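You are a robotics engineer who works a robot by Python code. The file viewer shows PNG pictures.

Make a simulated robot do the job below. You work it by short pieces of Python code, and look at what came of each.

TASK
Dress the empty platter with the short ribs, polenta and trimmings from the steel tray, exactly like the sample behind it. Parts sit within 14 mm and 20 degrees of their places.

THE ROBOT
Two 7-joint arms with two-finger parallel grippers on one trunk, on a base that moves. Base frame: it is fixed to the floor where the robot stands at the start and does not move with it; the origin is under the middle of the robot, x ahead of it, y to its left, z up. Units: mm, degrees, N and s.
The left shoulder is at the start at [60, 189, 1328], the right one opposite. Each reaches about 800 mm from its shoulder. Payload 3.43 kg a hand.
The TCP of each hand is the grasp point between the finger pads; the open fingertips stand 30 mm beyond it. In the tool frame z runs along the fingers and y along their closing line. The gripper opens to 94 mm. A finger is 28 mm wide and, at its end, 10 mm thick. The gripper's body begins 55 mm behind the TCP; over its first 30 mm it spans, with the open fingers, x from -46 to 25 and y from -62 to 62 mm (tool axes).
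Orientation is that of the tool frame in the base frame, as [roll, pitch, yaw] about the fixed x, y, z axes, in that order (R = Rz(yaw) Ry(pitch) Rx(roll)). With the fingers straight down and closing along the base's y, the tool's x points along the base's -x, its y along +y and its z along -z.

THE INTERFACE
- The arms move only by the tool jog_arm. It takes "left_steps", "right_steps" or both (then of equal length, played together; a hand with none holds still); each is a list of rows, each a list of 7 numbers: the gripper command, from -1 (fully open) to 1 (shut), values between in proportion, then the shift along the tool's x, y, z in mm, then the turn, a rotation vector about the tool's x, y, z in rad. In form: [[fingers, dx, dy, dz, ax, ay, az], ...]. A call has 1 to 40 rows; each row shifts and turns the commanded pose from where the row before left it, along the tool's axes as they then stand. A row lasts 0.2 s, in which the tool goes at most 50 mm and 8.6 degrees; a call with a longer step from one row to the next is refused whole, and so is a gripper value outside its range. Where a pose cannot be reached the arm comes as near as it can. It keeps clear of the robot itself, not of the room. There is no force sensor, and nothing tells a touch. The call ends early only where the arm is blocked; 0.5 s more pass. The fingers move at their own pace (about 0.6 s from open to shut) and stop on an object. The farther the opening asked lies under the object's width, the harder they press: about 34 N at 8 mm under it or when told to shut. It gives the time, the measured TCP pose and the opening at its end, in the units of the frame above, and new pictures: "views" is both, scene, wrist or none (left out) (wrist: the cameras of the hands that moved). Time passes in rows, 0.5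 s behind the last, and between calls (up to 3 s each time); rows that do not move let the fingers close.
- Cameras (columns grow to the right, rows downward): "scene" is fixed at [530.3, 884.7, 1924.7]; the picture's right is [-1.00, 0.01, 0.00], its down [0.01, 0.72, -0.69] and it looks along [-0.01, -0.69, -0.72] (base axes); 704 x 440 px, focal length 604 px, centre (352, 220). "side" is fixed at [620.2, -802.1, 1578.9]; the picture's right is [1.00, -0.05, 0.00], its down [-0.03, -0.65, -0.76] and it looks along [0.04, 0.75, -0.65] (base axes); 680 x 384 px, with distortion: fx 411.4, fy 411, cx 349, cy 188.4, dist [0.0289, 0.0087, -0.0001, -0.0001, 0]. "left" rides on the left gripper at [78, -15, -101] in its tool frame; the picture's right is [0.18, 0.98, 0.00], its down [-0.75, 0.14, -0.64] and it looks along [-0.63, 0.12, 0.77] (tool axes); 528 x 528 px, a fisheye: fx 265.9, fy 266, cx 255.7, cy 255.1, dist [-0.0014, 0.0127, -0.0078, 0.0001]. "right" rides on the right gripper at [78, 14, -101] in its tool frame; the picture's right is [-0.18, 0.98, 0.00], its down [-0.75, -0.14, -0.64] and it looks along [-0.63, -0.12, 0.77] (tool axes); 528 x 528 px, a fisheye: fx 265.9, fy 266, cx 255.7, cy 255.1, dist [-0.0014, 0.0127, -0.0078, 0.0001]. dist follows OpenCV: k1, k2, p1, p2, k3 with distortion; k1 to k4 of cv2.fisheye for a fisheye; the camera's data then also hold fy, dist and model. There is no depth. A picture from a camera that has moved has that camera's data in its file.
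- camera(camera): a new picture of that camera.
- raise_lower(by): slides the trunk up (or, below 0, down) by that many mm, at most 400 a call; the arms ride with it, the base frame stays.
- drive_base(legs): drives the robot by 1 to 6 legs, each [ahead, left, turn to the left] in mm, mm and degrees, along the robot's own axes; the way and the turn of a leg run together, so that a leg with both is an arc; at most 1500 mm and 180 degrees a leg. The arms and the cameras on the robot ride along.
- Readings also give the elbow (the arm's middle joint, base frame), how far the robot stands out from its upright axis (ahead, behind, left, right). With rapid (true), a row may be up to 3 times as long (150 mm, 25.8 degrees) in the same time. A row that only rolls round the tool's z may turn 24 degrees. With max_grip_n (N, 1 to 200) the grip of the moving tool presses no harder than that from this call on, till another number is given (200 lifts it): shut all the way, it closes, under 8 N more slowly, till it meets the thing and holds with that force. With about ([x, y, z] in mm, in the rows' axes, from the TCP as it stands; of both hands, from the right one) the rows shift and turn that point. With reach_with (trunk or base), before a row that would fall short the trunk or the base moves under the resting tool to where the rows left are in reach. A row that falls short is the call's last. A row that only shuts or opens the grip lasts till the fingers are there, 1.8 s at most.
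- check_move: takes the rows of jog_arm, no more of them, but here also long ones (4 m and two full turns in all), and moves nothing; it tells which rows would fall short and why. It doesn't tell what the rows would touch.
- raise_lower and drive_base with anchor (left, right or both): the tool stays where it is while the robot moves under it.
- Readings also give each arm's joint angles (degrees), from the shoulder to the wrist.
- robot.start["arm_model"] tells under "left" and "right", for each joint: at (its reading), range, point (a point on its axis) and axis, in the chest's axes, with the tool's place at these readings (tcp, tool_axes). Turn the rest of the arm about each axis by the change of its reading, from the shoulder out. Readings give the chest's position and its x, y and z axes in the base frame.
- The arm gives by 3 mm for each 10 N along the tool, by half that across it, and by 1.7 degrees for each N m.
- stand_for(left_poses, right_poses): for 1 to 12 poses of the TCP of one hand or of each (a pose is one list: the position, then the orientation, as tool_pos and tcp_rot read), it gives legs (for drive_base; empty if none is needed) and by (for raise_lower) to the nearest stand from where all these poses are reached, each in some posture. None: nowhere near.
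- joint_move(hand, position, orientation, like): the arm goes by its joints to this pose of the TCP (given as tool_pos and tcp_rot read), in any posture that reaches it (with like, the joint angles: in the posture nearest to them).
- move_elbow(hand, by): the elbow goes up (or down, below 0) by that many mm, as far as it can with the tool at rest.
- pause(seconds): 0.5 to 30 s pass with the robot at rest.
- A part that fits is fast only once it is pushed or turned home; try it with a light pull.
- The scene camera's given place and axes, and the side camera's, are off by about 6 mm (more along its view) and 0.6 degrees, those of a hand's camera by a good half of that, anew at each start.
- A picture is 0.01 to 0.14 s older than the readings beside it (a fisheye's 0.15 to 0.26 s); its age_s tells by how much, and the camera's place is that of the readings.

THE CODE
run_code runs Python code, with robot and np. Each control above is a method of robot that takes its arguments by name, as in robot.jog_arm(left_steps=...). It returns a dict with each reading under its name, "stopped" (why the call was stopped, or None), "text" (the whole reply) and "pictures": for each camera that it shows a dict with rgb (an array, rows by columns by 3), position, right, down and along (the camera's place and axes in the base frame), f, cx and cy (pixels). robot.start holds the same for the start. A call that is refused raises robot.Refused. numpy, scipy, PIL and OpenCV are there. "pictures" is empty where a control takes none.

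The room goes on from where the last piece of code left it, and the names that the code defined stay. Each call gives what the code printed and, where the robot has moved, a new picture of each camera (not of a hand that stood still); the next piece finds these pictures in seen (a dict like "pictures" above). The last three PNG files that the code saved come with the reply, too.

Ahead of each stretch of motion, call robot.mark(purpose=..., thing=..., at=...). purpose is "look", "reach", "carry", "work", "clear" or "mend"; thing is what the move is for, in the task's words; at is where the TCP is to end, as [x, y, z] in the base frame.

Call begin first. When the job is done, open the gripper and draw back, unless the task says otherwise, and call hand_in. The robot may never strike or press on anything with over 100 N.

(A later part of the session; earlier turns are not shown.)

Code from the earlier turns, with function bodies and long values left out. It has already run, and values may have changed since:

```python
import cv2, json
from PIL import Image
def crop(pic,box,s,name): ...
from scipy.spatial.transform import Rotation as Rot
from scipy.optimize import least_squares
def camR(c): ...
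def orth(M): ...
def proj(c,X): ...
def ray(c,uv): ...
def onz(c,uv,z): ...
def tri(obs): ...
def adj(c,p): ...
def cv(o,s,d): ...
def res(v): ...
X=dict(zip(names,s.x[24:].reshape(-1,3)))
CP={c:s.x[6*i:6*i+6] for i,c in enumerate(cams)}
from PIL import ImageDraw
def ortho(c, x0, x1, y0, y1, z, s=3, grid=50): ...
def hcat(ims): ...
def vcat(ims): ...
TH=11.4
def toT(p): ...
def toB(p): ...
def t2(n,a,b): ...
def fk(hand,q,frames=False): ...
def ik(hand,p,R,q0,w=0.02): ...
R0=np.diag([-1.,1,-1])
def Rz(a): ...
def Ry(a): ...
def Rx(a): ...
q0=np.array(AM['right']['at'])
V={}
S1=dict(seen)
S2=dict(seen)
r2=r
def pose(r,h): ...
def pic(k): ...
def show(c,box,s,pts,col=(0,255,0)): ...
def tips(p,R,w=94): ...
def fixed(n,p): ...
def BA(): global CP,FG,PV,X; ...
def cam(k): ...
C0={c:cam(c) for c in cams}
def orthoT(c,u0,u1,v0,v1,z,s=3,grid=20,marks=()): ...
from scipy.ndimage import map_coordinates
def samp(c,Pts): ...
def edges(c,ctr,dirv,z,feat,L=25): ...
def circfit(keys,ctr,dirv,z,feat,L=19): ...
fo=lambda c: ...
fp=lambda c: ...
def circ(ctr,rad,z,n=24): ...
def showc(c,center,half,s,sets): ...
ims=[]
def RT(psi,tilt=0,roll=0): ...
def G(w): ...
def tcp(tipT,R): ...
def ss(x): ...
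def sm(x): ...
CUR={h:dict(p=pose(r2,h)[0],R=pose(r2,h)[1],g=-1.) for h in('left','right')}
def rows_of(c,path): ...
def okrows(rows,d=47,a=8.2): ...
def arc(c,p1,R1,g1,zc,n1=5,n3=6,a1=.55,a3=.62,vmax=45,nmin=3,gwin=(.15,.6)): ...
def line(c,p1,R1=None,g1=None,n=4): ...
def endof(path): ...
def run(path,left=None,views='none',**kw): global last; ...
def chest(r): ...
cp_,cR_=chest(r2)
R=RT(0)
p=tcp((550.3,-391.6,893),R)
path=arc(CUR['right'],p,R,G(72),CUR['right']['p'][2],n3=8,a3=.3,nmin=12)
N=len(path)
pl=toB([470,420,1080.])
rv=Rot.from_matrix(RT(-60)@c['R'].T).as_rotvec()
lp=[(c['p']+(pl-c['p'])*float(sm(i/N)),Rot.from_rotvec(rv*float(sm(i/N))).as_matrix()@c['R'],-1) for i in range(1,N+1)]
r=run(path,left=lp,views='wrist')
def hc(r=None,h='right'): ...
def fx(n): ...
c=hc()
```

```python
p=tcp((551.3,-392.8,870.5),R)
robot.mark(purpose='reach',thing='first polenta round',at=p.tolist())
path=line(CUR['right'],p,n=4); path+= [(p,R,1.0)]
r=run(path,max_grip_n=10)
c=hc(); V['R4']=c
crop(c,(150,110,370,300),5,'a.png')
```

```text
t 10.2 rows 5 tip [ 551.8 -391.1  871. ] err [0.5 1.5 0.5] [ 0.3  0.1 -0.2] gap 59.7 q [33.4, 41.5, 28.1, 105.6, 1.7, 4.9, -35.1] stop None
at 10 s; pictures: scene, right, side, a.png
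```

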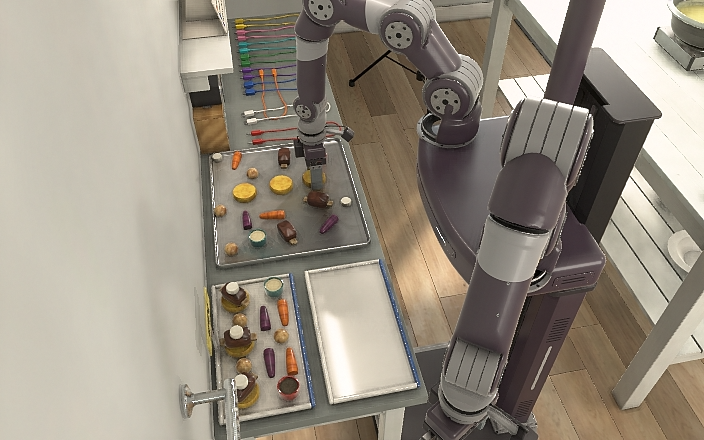

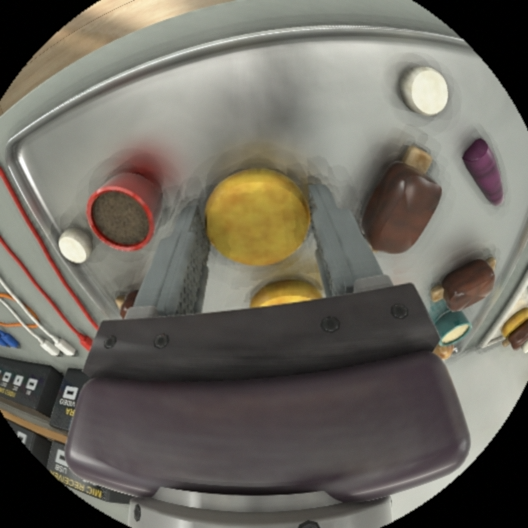

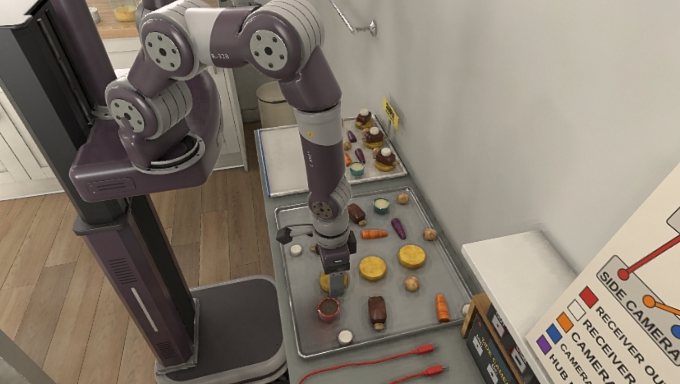

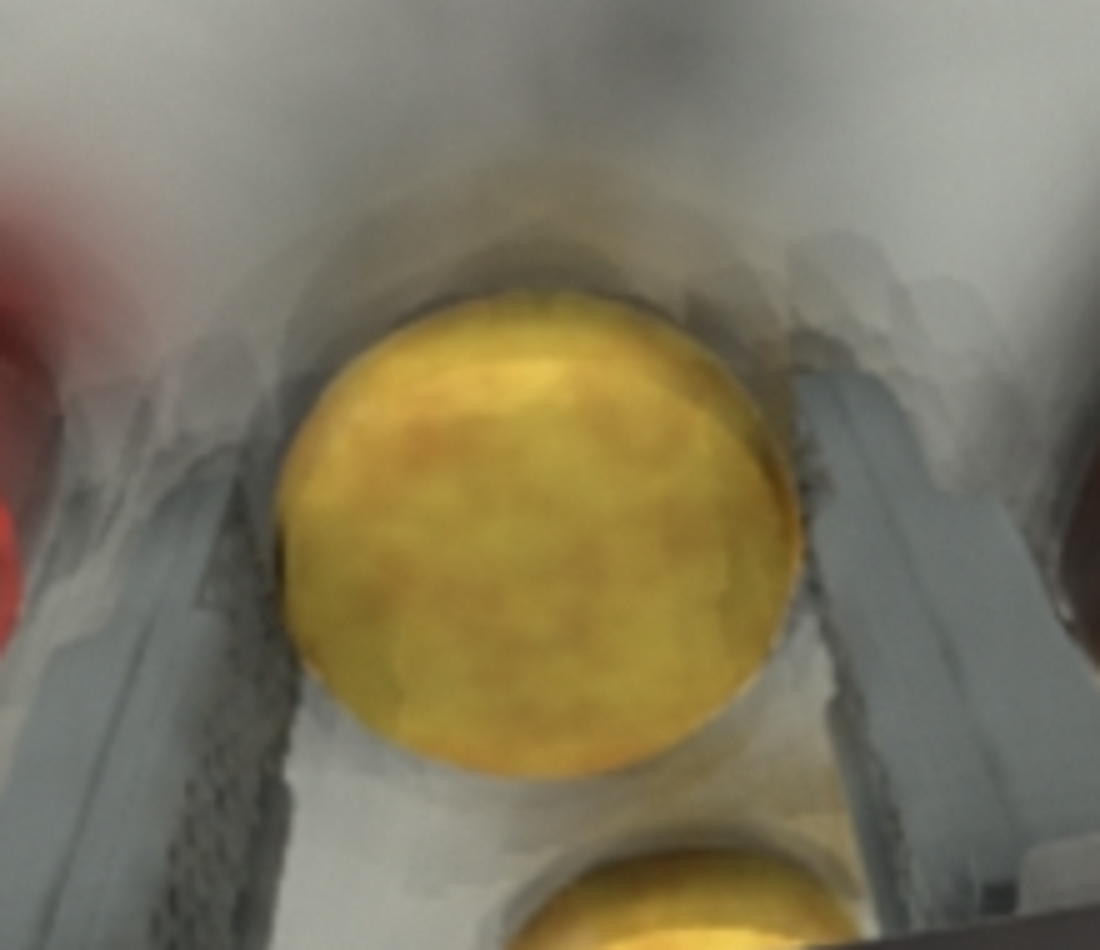

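```python
EC=np.array([532.4,68.2]); BIAS=np.array([0,1.3,0])
def tgt(du,dv,z): return np.array([EC[0]+du,EC[1]+dv,z])
def carry(thing,tip,R,zc,**kw):
    p=tcp(np.array(tip)-BIAS,R); robot.mark(purpose='carry',thing=thing,at=p.tolist())
    return run(arc(CUR['right'],p,R,1.0,zc,**kw))
r=carry('first polenta round',tgt(41,109.5,874.8),RT(0),955,n1=5,n3=7)
c=hc()
orthoT(c,440,700,60,260,884,4,marks=[(*tgt(40,109.5,0)[:2],29)]).save('a.png')
```

```text
t 16.1 rows 25 tip [574.1 177.6 874. ] err [ 0.7  1.1 -0.8] [ 0.2  0.  -0.2] gap 59.7 q [-53.0, 63.8, 9.5, 72.0, 0.2, 34.5, 52.9] stop None
at 16 s; pictures: scene, right, side, a.png
```

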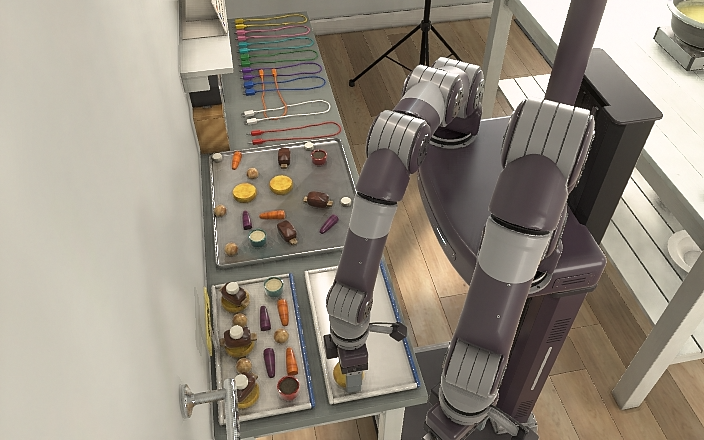

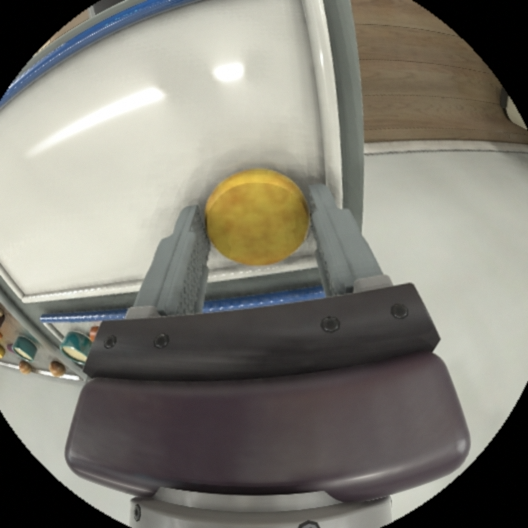

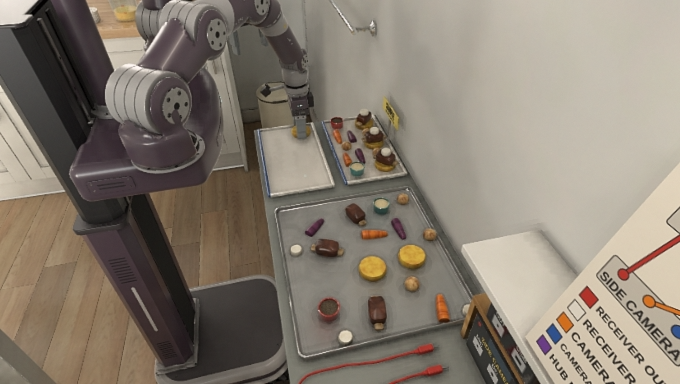

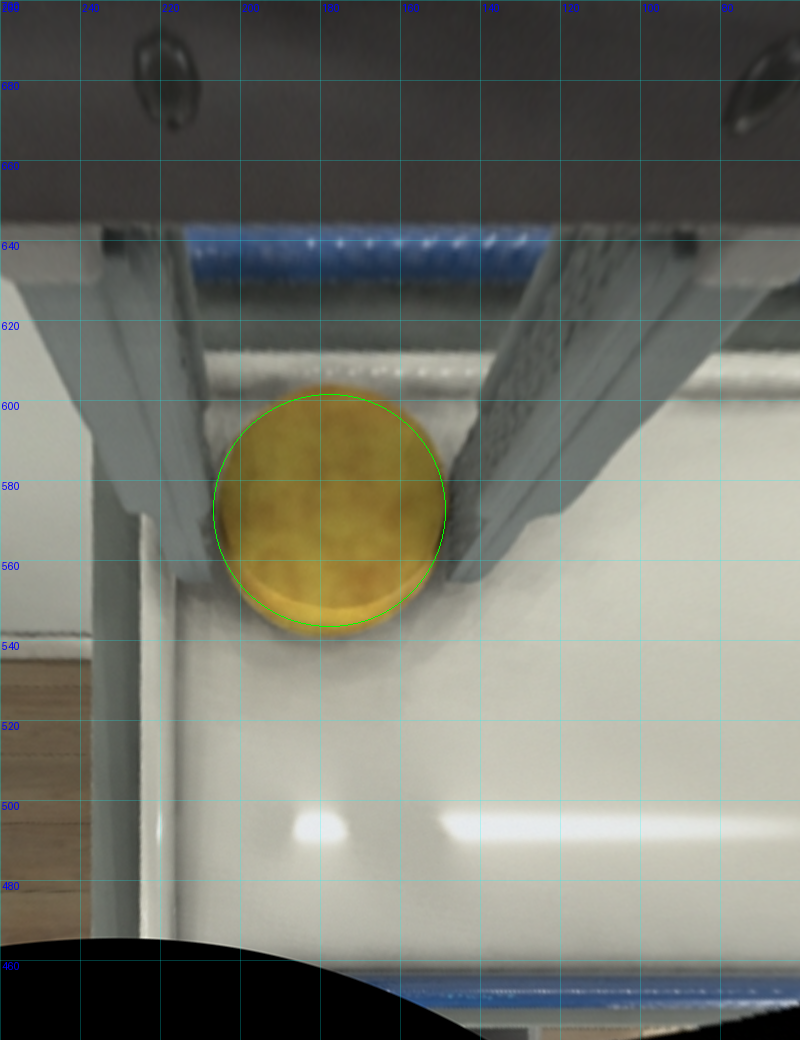

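```python
def release(thing,w):
    c=CUR['right']; robot.mark(purpose='clear',thing=thing,at=c['p'].tolist())
    return run([(c['p'],c['R'],G(w))])
def reach(thing,tip,R,w,zc,**kw):
    p=tcp(np.array(tip)-BIAS,R); robot.mark(purpose='reach',thing=thing,at=p.tolist())
    return run(arc(CUR['right'],p,R,G(w),zc,**kw))
def grip(n=None):
    c=CUR['right']; return run([(c['p'],c['R'],1.0)],**({} if n is None else dict(max_grip_n=n)))
release('first polenta round',67)
r=reach('second polenta round',(636,-385,870),RT(0),74,955,n1=5,n3=7)
c=hc()
hcat([orthoT(c,570,700,-450,-320,880,4,marks=[(636,-385,29)]),orthoT(fx('scene'),500,630,110,240,884,4,marks=[(*tgt(40,109.5,0)[:2],29)])]).save('a.png')
```

```text
t 16.7 rows 1 tip [573.8 177.9 874.1] err [ 0.5  1.4 -0.7] [ 0.2  0.1 -0.2] gap 66.9 q [-53.0, 63.9, 9.4, 71.9, 0.2, 34.7, 52.9] stop None
t 22.1 rows 25 tip [ 635.2 -385.   871.6] err [-0.7  1.4  1.6] [-0.3  0.1 -0.2] gap 73.5 q [25.8, 48.7, 22.4, 91.7, -0.6, 17.2, -25.2] stop None
at 22 s; pictures: scene, right, side, a.png
```

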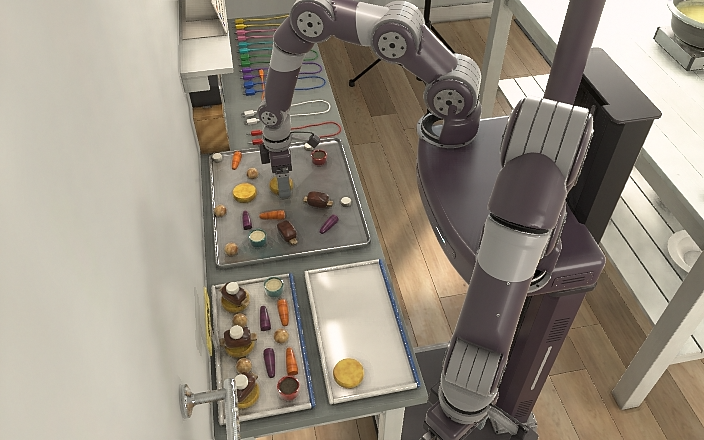

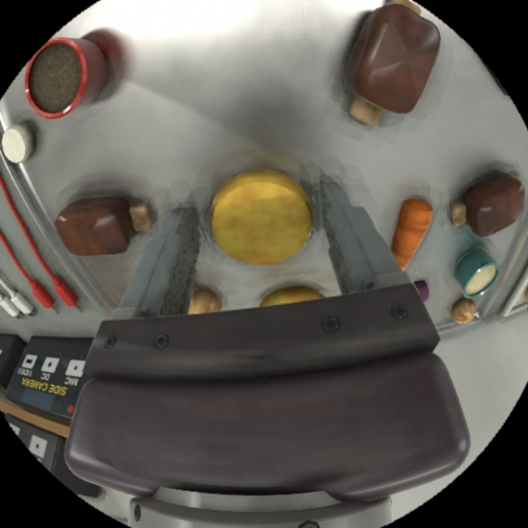

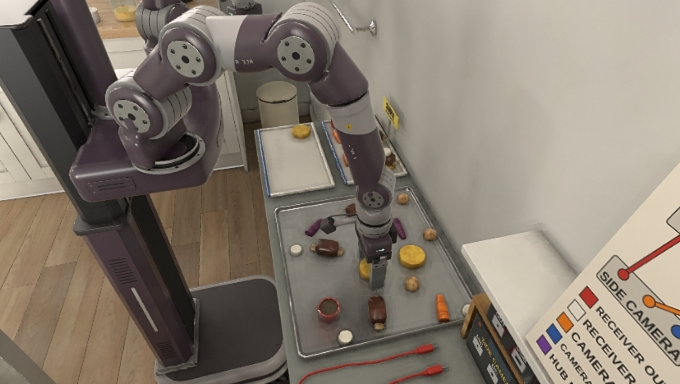

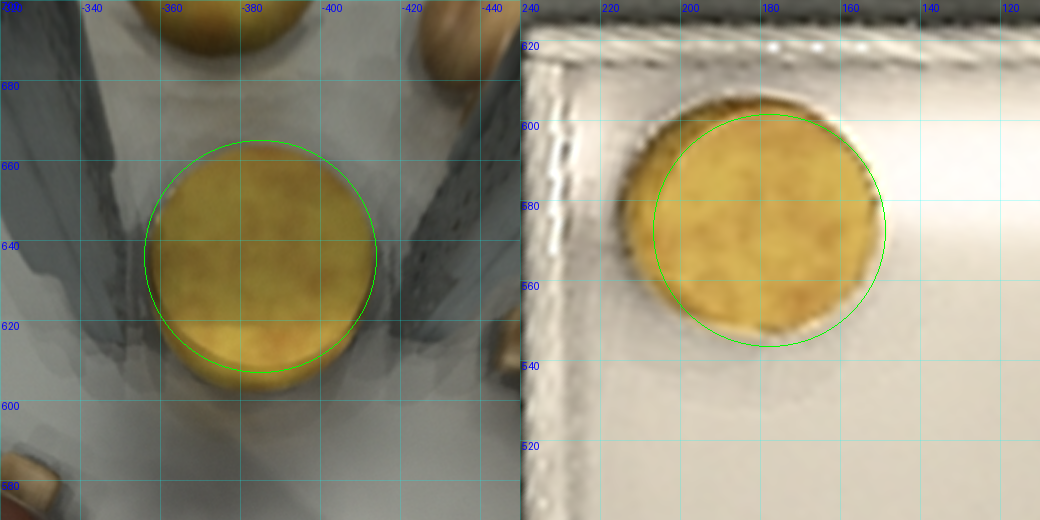

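```python
r=grip()
assert 55<r['right_finger_gap']<63
r=carry('second polenta round',tgt(39,0,874.8),RT(0),955,n1=5,n3=7)
c=hc()
orthoT(c,500,640,0,220,884,4,marks=[(*tgt(40,0,0)[:2],29),(*tgt(40,109.5,0)[:2],29)]).save('a.png')
```

```text
t 24.2 rows 1 tip [ 635.2 -384.3  871.7] err [-0.7  2.   1.7] [0.1 0.1 0.1] gap 59.3 q [25.9, 48.6, 22.5, 91.8, 0.3, 17.2, -26.2] stop None
t 29.5 rows 22 tip [570.9  69.  875.1] err [-0.5  2.1  0.3] [-0.  -0.   0.1] gap 59.3 q [-44.1, 48.2, 23.2, 89.0, 0.2, 19.5, 43.8] stop None
at 30 s; pictures: scene, right, side, a.png
```

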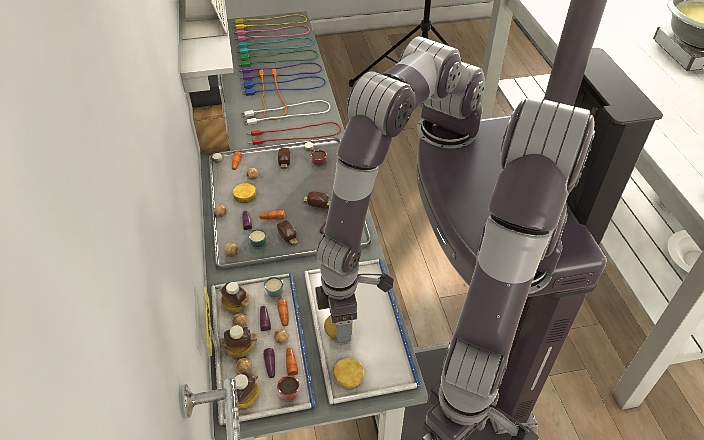

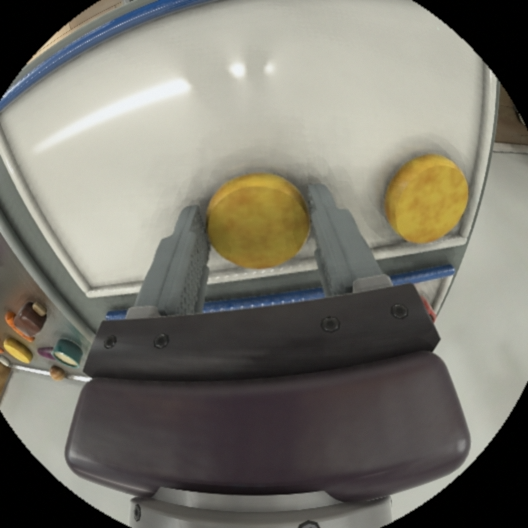

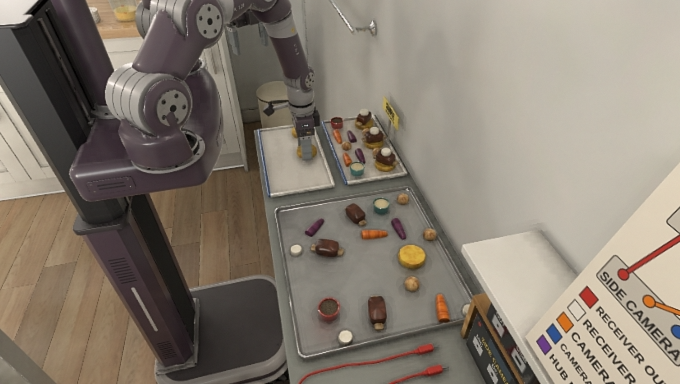

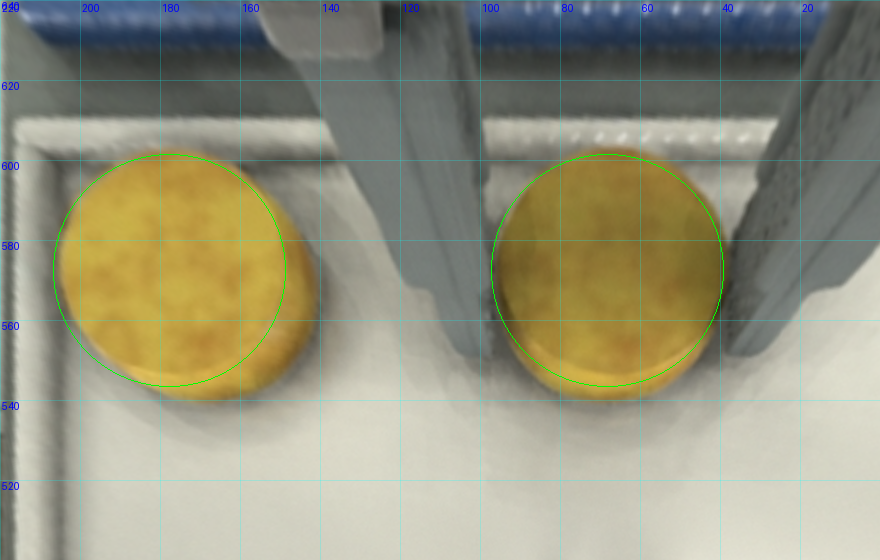

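```python
release('second polenta round',68)
r=reach('third polenta round',(730.5,-374,869.5),RT(0),74,955,n1=5,n3=7)
c=hc(); V['R5']=c
a=orthoT(c,660,830,-560,-300,880,4,marks=[(730,-374,29)])
r=grip()
assert 55<r['right_finger_gap']<63
c=hc(); V['R6']=c
vcat([a,orthoT(c,660,830,-560,-300,880,4,marks=[(730,-374,29)])]).save('a.png')
```

```text
t 30.1 rows 1 tip [571.5  68.5 875.9] err [0.1 1.6 1.1] [-0.   0.1  0.1] gap 68.1 q [-44.0, 48.3, 23.1, 88.9, 0.2, 19.7, 43.7] stop None
t 34.9 rows 22 tip [ 729.4 -374.9  869. ] err [-1.1  0.5 -0.5] [-0.2 -0.   0.1] gap 74.6 q [19.7, 59.8, 16.7, 70.5, -0.1, 32.8, -19.8] stop None
t 36.3 rows 1 tip [ 729.6 -374.7  869.5] err [-0.8  0.7  0. ] [-0.2  0.2  0.1] gap 59.2 q [19.6, 60.0, 16.5, 70.3, -0.3, 33.3, -19.5] stop None
at 36 s; pictures: scene, right, side, a.png
```

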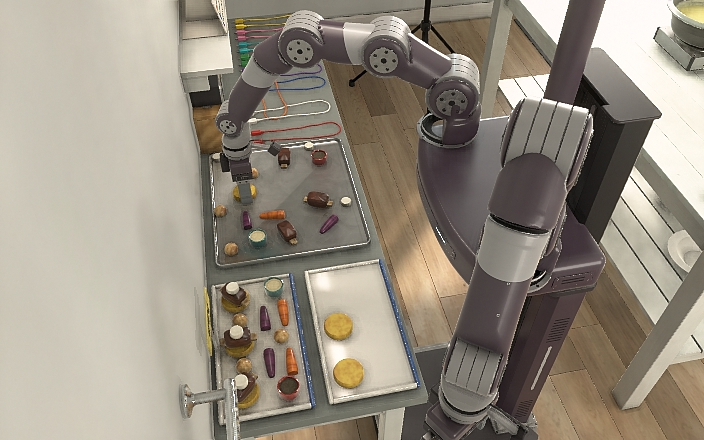

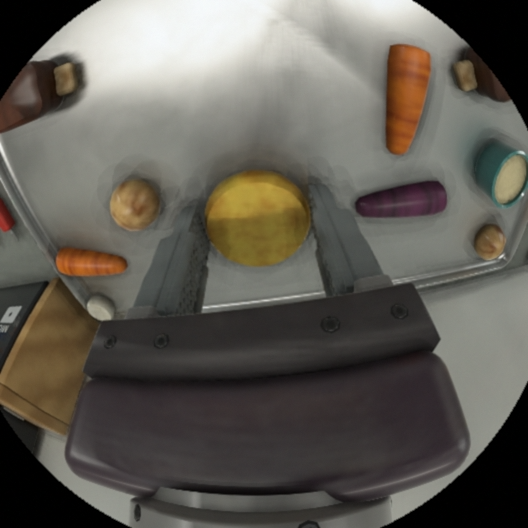

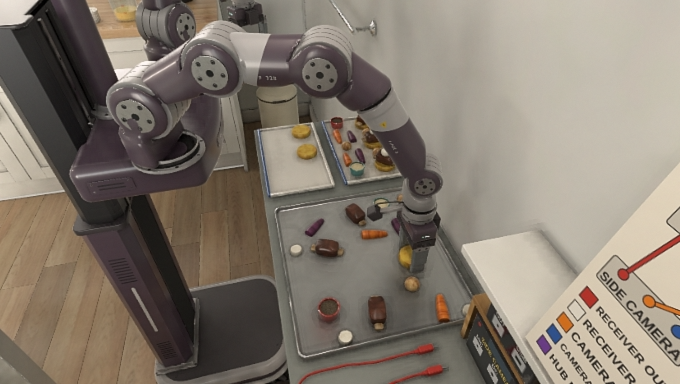

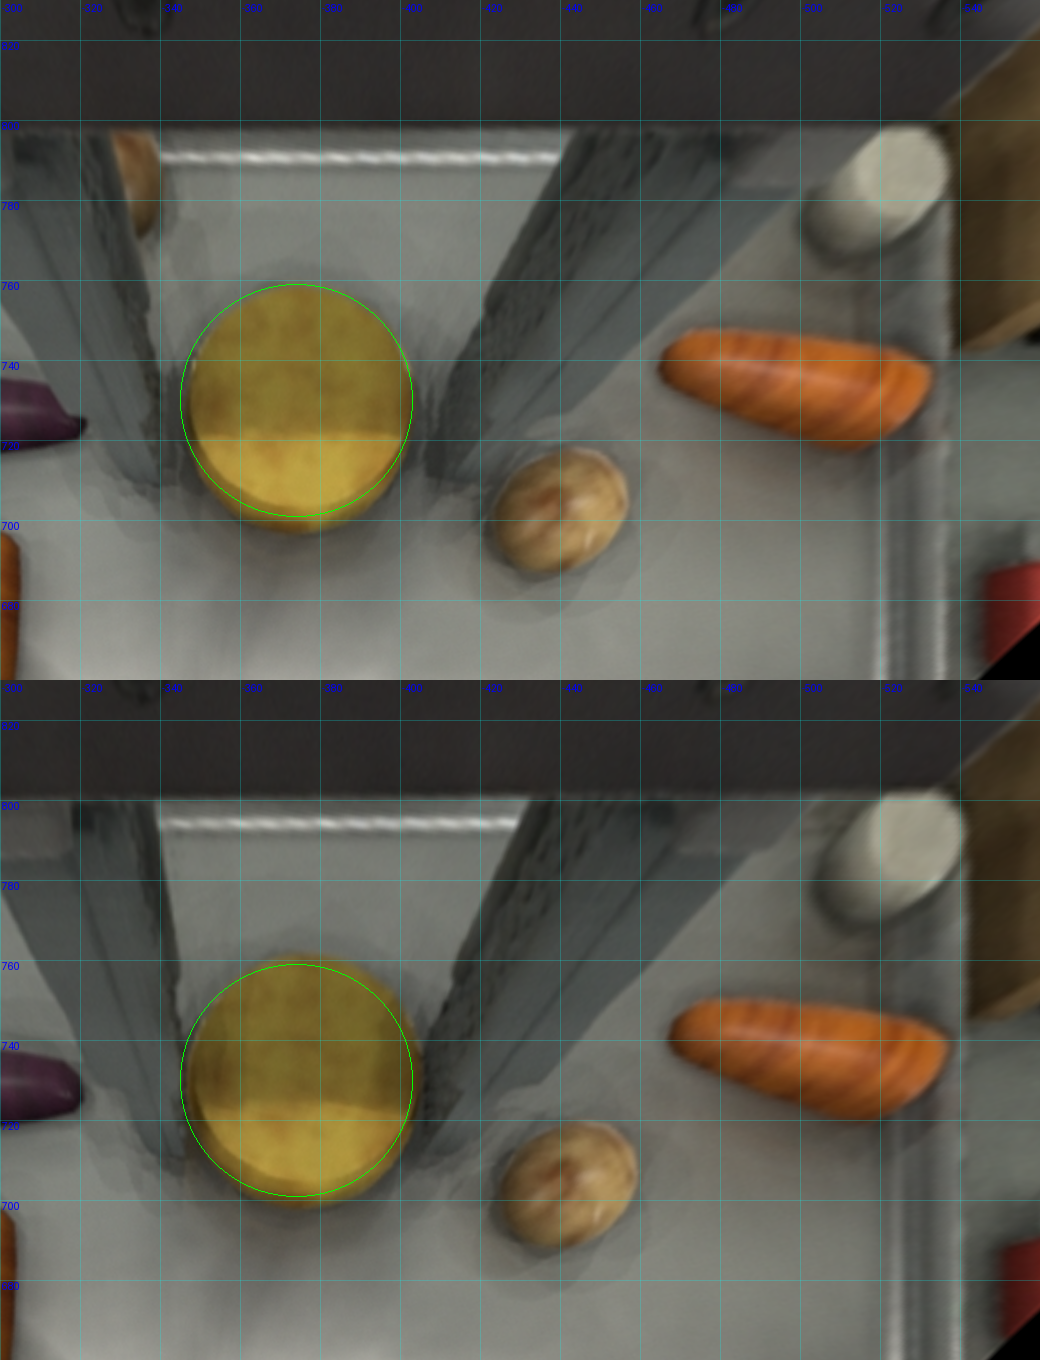

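```python
c7=robot.camera(camera='right')['pictures']['right']; V['R7raw']=c7
print(toT(c7['position']),toT(seen['right']['position']),toT(V['R6']['position']-0),toT(adj(c7,CP['right'])['position']))
def flow(a,b,box):
    A=cv2.cvtColor(a['rgb'],cv2.COLOR_RGB2GRAY).astype(np.float32)[box[1]:box[3],box[0]:box[2]];B=cv2.cvtColor(b['rgb'],cv2.COLOR_RGB2GRAY).astype(np.float32)[box[1]:box[3],box[0]:box[2]]
    return np.round(cv2.phaseCorrelate(A,B,cv2.createHanningWindow(A.shape[::-1],cv2.CV_32F))[0],2).tolist()
print(flow(V['R6'],c7,(20,160,180,290)),flow(V['R5'],c7,(20,160,180,290)))
print(flow(pic('R2'),S2['right'],(20,110,140,230)),flow(pic('R1'),S1['right'],(60,100,180,200)),S2['right']['position']-pic('R2')['position'],S1['right']['position']-pic('R1')['position'])
c=adj(c7,CP['right'])
X['W3']=onz(cam('scene'),(200+102/6,130+157/6),877.2)
show(c,(30,150,200,350),6,X).save('a.png')
show(c,(340,20,528,290),4.5,X).save('b.png')
```

```text
[ 653.4 -360.8 1003.2] [ 653.4 -360.8 1003.2] [ 650.6 -362.6 1003.3] [ 650.6 -362.6 1003.3]
[-0.01, 0.44] [-1.15, 0.88]
[-0.02, -0.06] [-0.04, -0.0] [0. 0. 0.] [0. 0. 0.]
at 36 s; pictures: a.png, b.png
```

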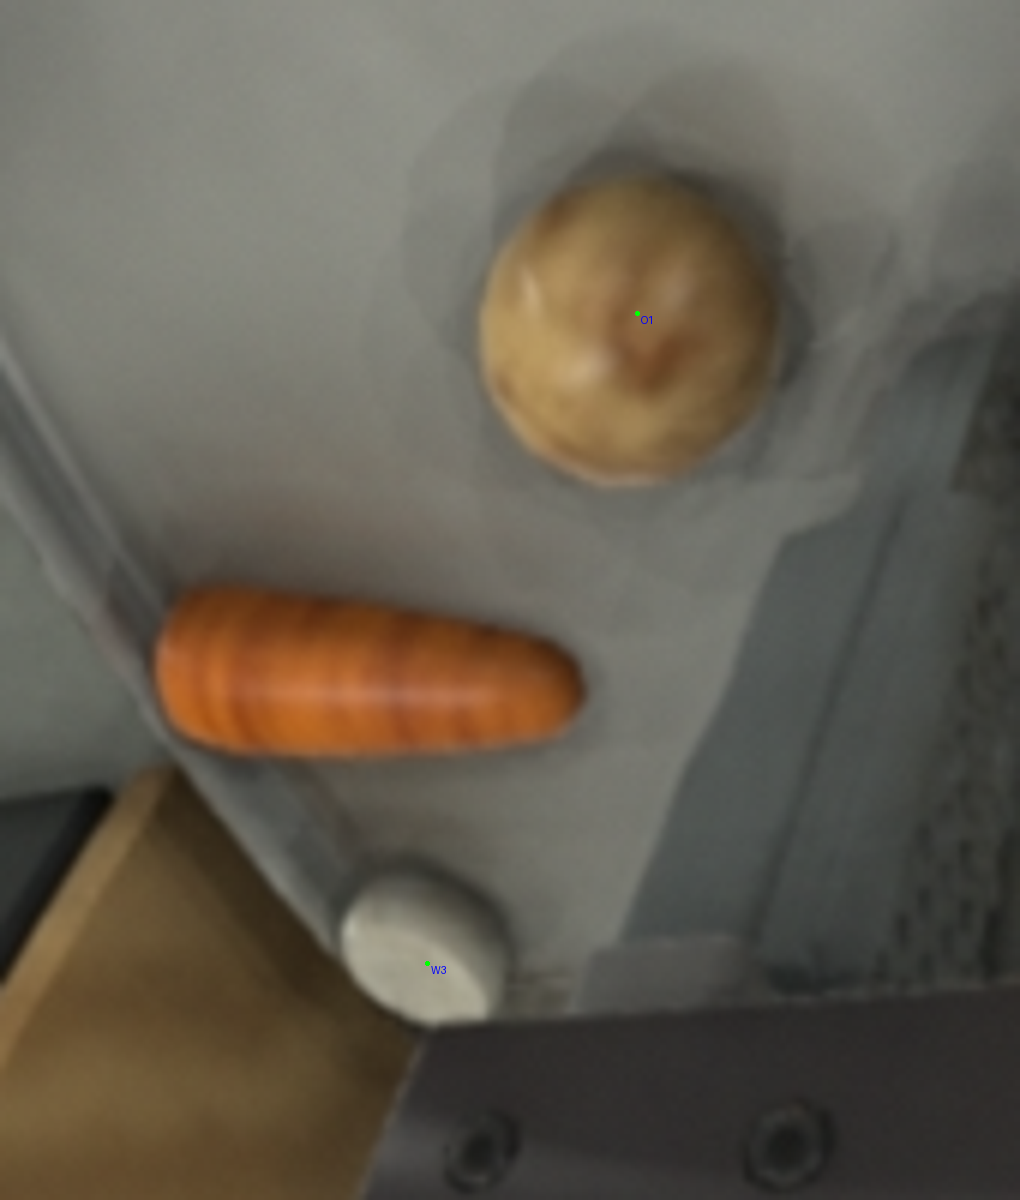

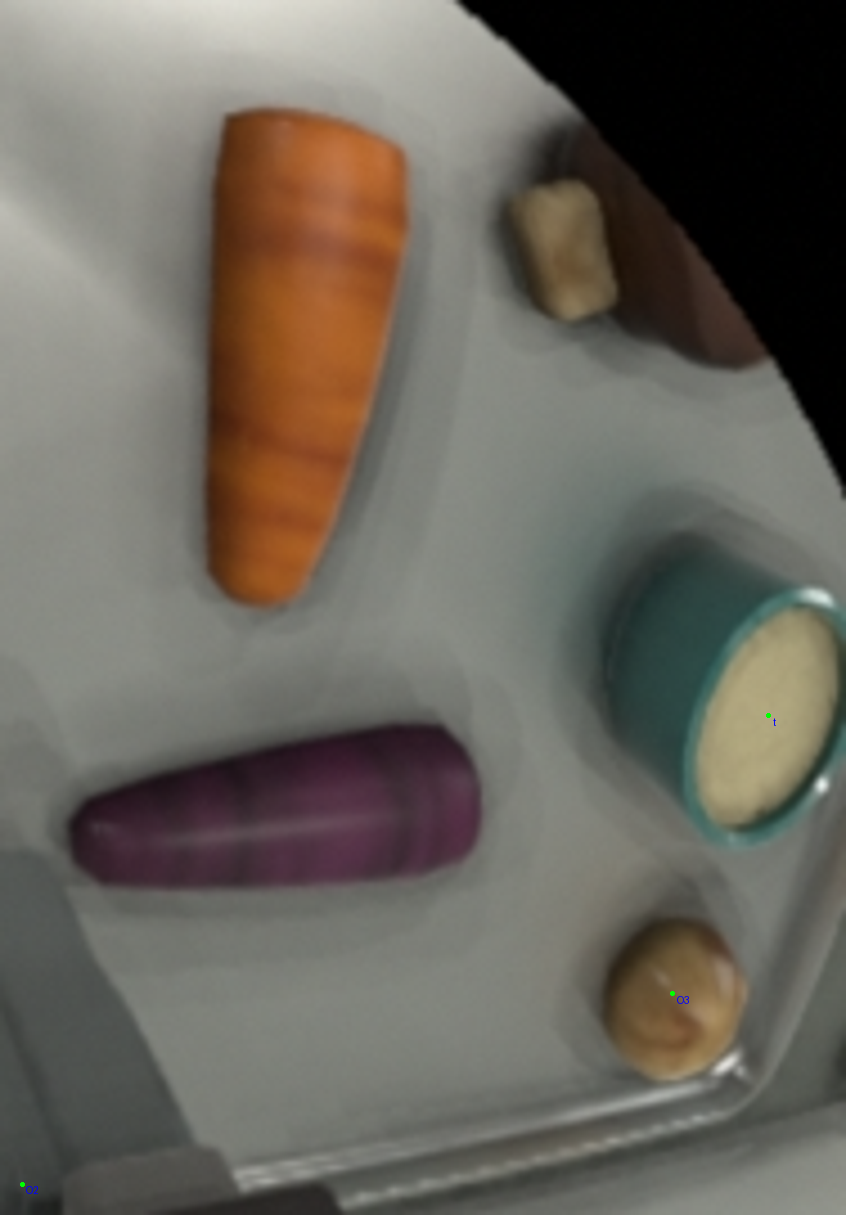

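```python
r=carry('third polenta round',tgt(38,-109.7,873.6),RT(0),955,n1=5,n3=7)
c=hc()
orthoT(c,500,640,-110,220,885,3.5,marks=[(*tgt(40,dv,0)[:2],29) for dv in(-110,0,109.5)]).save('a.png')
```

```text
t 40.3 rows 19 tip [568.5 -42.6 874.1] err [-1.9  0.3  0.5] [-0.1  0.1 -0.1] gap 59.2 q [-30.6, 38.2, 33.7, 99.5, -0.4, 8.6, 31.0] stop None
at 40 s; pictures: scene, right, side, a.png
```

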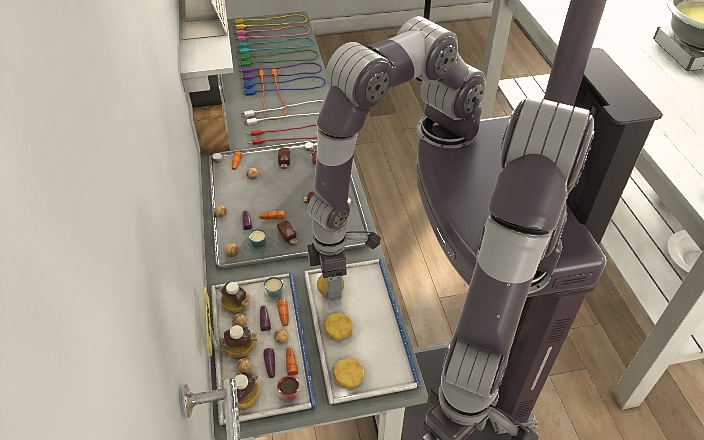

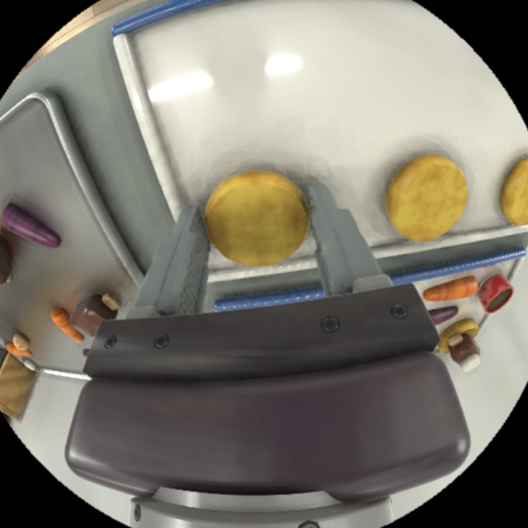

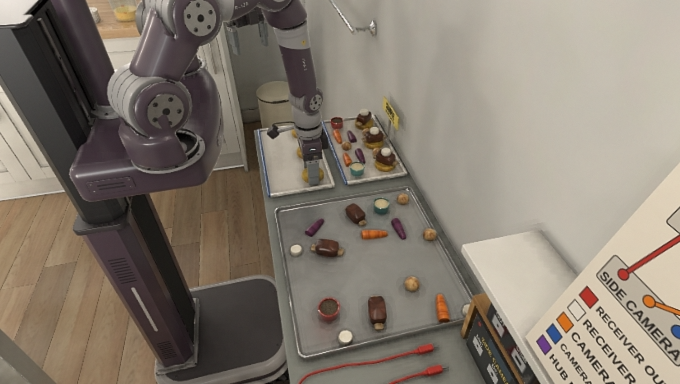

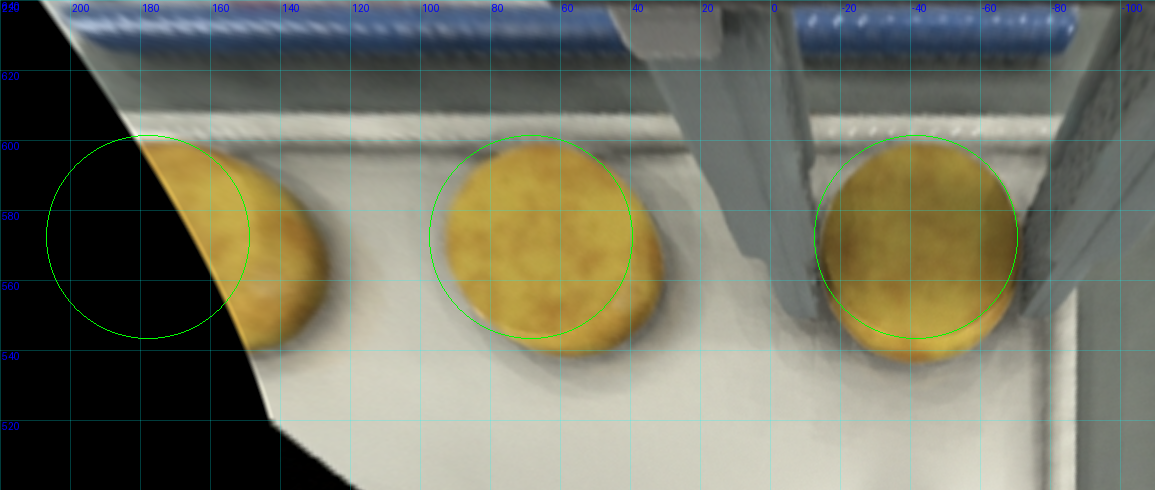

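```python
BIAS=np.array([-0.5,1.0,0])
release('third polenta round',66.5)
r=reach('onion by the back rim',(794,-323.3,870.5),RT(0,14),44,955,n1=5,n3=7,gwin=(.3,.8))
c=hc()
a=orthoT(c,740,840,-380,-270,874.4,6,marks=[(794.2,-323.3,14.5)]); a.save('a.png')
```

```text
t 41.1 rows 1 tip [568.9 -42.  874.2] err [-1.5  0.9  0.6] [-0.2  0.1 -0.1] gap 66.5 q [-30.7, 38.3, 33.7, 99.4, -0.8, 8.7, 31.4] stop None
t 45.1 rows 18 tip [ 793.4 -322.1  869.6] err [-1.1  2.2 -0.9] [0.1 0.  0. ] gap 44.1 q [13.5, 58.0, 21.1, 69.1, 10.9, 18.4, -23.5] stop None
at 45 s; pictures: scene, right, side, a.png
```

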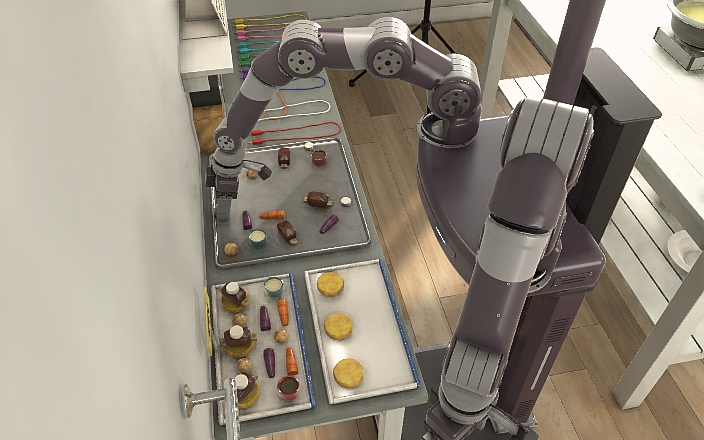

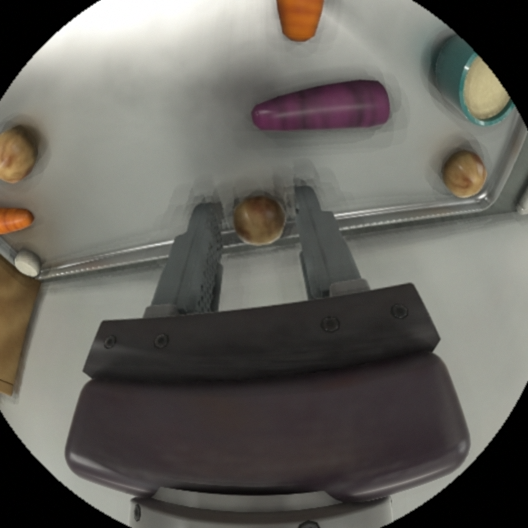

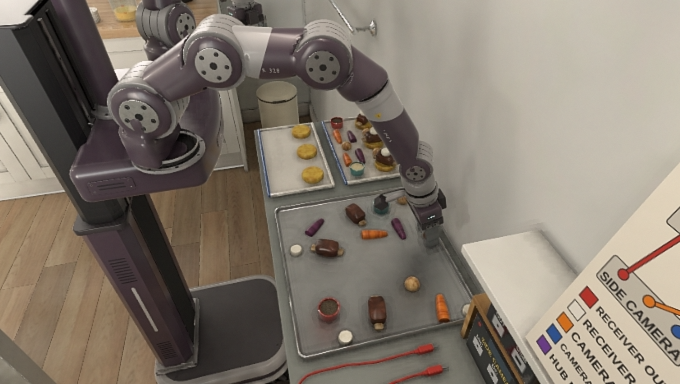

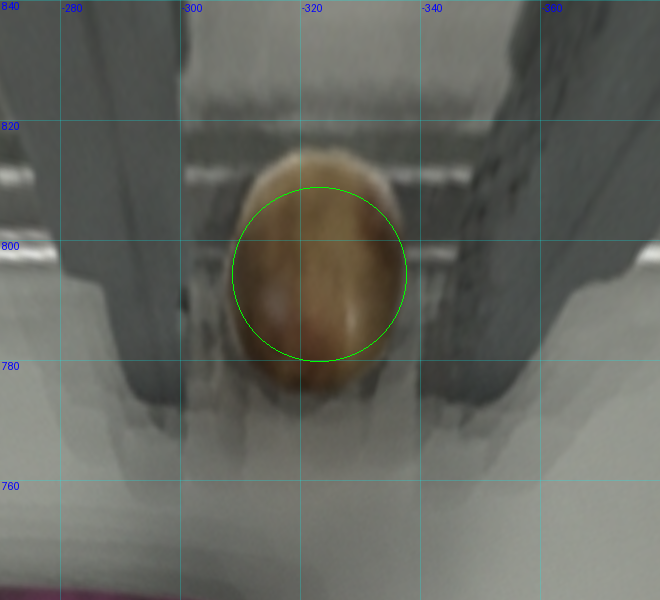

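```python
V['R8']=adj(seen['right'],CP['right'])
r=grip(8)
assert 24<r['right_finger_gap']<33
r=carry('onion',tgt(-45.5,0,874.5),RT(0,14),950,n1=5,n3=7)
c=hc()
orthoT(c,440,620,-110,220,878.6,3.5,marks=[(*tgt(-45,0,0)[:2],14.5)]).save('a.png')
```

```text
t 46.5 rows 1 tip [ 793.2 -322.2  870.1] err [-1.1  2.1 -0.4] [ 0.   0.3 -0.1] gap 29.8 q [13.5, 58.1, 20.9, 69.0, 10.1, 18.9, -22.7] stop None
t 50.3 rows 23 tip [511.7  38.6 921.5] err [ 24.4 -28.6  47. ] [-0.1  0.2 -0. ] gap 29.8 q [-55.3, -0.9, 82.0, 73.9, -34.9, 20.4, 87.7] stop None
at 50 s; pictures: scene, right, side, a.png
```

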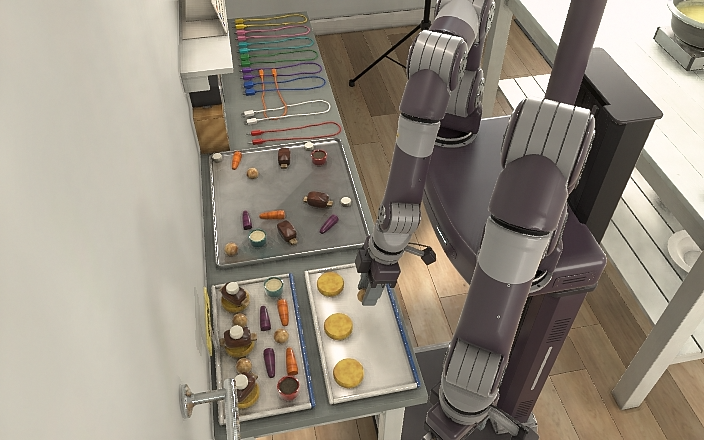

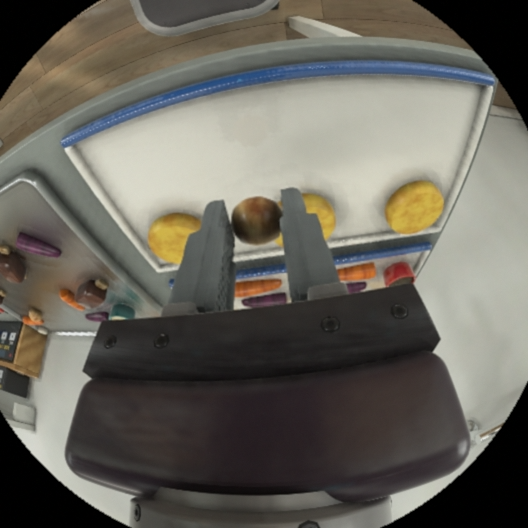

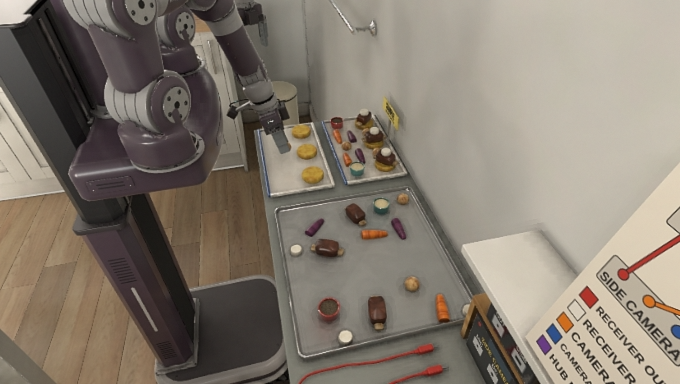

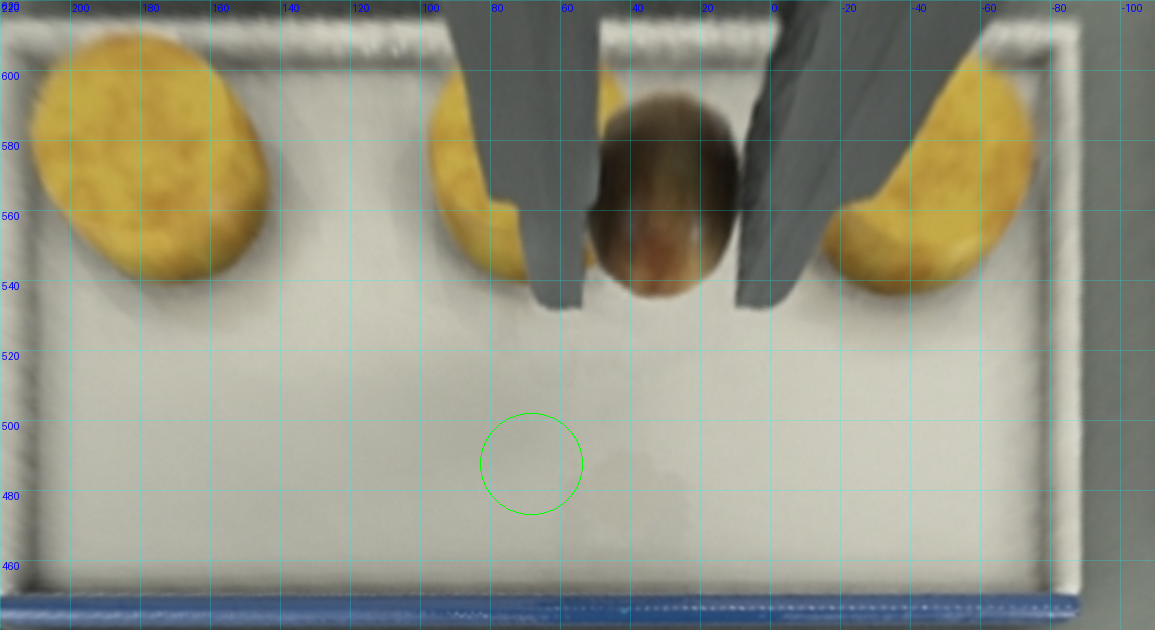

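```python
print(last['text'])
print({k:v for k,v in last.items() if k not in('text','pictures')})
```

```text
t: 50.3
left_tool_pos: [375.2, 504.8, 1080.8]
left_tcp_rot: [-179.8, 0.0, 131.2]
left_finger_gap: 93.9
left_joint angles: [53.8, 13.3, 19.4, 117.0, -0.1, 30.4, -113.8]
left_elbow: [304.6, 351.5, 1503.2]
right_tool_pos: [487.0, 137.6, 950.6]
right_tcp_rot: [-179.9, 13.8, -168.6]
right_finger_gap: 29.8
right_joint angles: [-55.3, -0.9, 82.0, 73.9, -34.9, 20.4, 87.7]
right_elbow: [380.1, -7.9, 1381.9]
right hand out of reach, approached as far as the arm can: row 16 (row 16: the arm would meet the robot's body; short by 4.0 mm and 0.0 degrees)
right joints allow a turn about the tool's z of: [90.0, -340.0]
trunk travel left (down, up): [-803.0, 187.0]
robot x, y, heading: [220.1, 17.0, 11.5]
stands out: [314.0, 248.0, 532.0, 279.0]
chest position: [219.8, 20.8, 1232.6]
chest axes: [[0.9805, 0.1963, -0.0008], [-0.1963, 0.9805, -0.0013], [0.0005, 0.0014, 1.0]]
{'stopped': None, 't': 50.3, 'left_tool_pos': [375.2, 504.8, 1080.8], 'left_tcp_rot': [-179.8, 0.0, 131.2], 'left_finger_gap': 93.9, 'left_joint angles': [53.8, 13.3, 19.4, 117.0, -0.1, 30.4, -113.8], 'left_elbow': [304.6, 351.5, 1503.2], 'right_tool_pos': [487.0, 137.6, 950.6], 'right_tcp_rot': [-179.9, 13.8, -168.6], 'right_finger_gap': 29.8, 'right_joint angles': [-55.3, -0.9, 82.0, 73.9, -34.9, 20.4, 87.7], 'right_elbow': [380.1, -7.9, 1381.9], 'right hand out of reach, approached as far as the arm can': "row 16 (row 16: the arm would meet the robot's body; short by 4.0 mm and 0.0 degrees)", "right joints allow a turn about the tool's z of": [90.0, -340.0], 'trunk travel left (down, up)': [-803.0, 187.0], 'robot x, y, heading': [220.1, 17.0, 11.5], 'stands out': [314.0, 248.0, 532.0, 279.0], 'chest position':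 [219.8, 20.8, 1232.6], 'chest axes': [[0.9805, 0.1963, -0.0008], [-0.1963, 0.9805, -0.0013], [0.0005, 0.0014, 1.0]]}
at 50 s; pictures: none, as the robot has not moved
```

```python
def resync(r):
    p,R=pose(r,'right'); CUR['right']['p']=p-toB(BIAS)
resync(last)
def chk(path):
    r=robot.check_move(right_steps=rows_of(CUR['right'],path)); return r['text']
for psi in (-20,-30,-45,-60,-90):
    R=RT(psi,14); off=Rz(psi)@np.array([-0.5,0,0]); p=tcp(tgt(-45,0,874.5)+off-BIAS,R)
    path=arc(CUR['right'],p,R,1.0,CUR['right']['p'][2],n3=7,a3=.5); print(psi,len(path),chk(path))
```

```text
-20 7 right hand would fall short: row 1, 2, 3 (row 1: the arm would meet the robot's body; short by 7.0 mm and 3.0 degrees; another posture of the arm reaches the last pose; with reach_with the robot looks for a place from which the rows are in reach)
-30 9 right hand would fall short: row 2, 3, 4 (row 2: the arm would meet the robot's body; short by 10.0 mm and 7.0 degrees; another posture of the arm reaches the last pose; with reach_with the robot looks for a place from which the rows are in reach)
-45 12 right hand would fall short: row 2, 3, 4, 5, 6 (row 2: the arm would meet the robot's body; short by 4.0 mm and 5.0 degrees; another posture of the arm reaches the last pose; with reach_with the robot looks for a place from which the rows are in reach)
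-60 14 right hand would fall short: row 2, 3, 4, 5, 6, 7, 8 (row 2: the arm would meet the robot's body; short by 3.0 mm and 4.0 degrees; another posture of the arm reaches the last pose; with reach_with the robot looks for a place from which the rows are in reach)
-90 19 every row is in reach
at 50 s; pictures: scene, side
```

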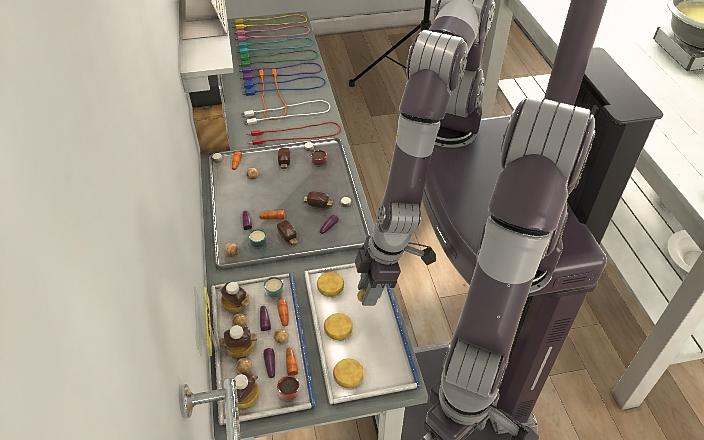

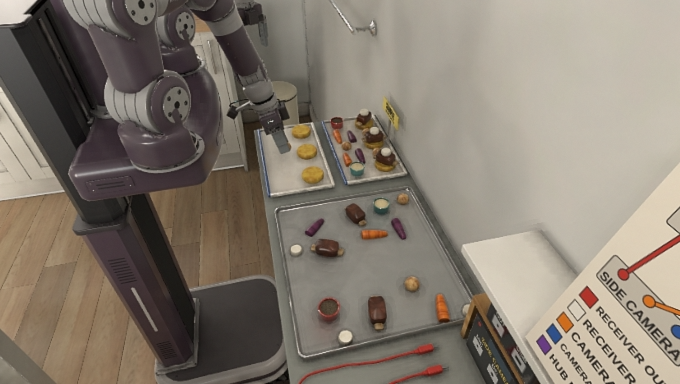

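```python
def chkpose(seq):
    return chk([(tcp(t,R),R,1.0) for t,R in seq])
w0=(tgt(35,-55,930),RT(-90,0))
for n,du,dv,tl in (('oL',-57,62,0),('oR',-57,-62,12),('oR0',-57,-62,0),('red',-45,122,0),('teal',-45,-122,0),('onF',-45,0,0)):
    print(n,chkpose([w0,(tgt(du,dv,945),RT(-90,tl)),(tgt(du,dv,872),RT(-90,tl))]))
for psi in (-90,-70):
    R=RT(psi,14); p=tcp(tgt(35,-55,874.5)-BIAS,R)
    path=arc(CUR['right'],p,R,1.0,CUR['right']['p'][2],n3=7,a3=.62); print(psi,len(path),chk(path))
```

```text
oL every row is in reach
oR every row is in reach
oR0 every row is in reach
red every row is in reach
teal every row is in reach
onF every row is in reach
-90 20 every row is in reach
-70 17 every row is in reach
at 50 s; pictures: scene, side
```

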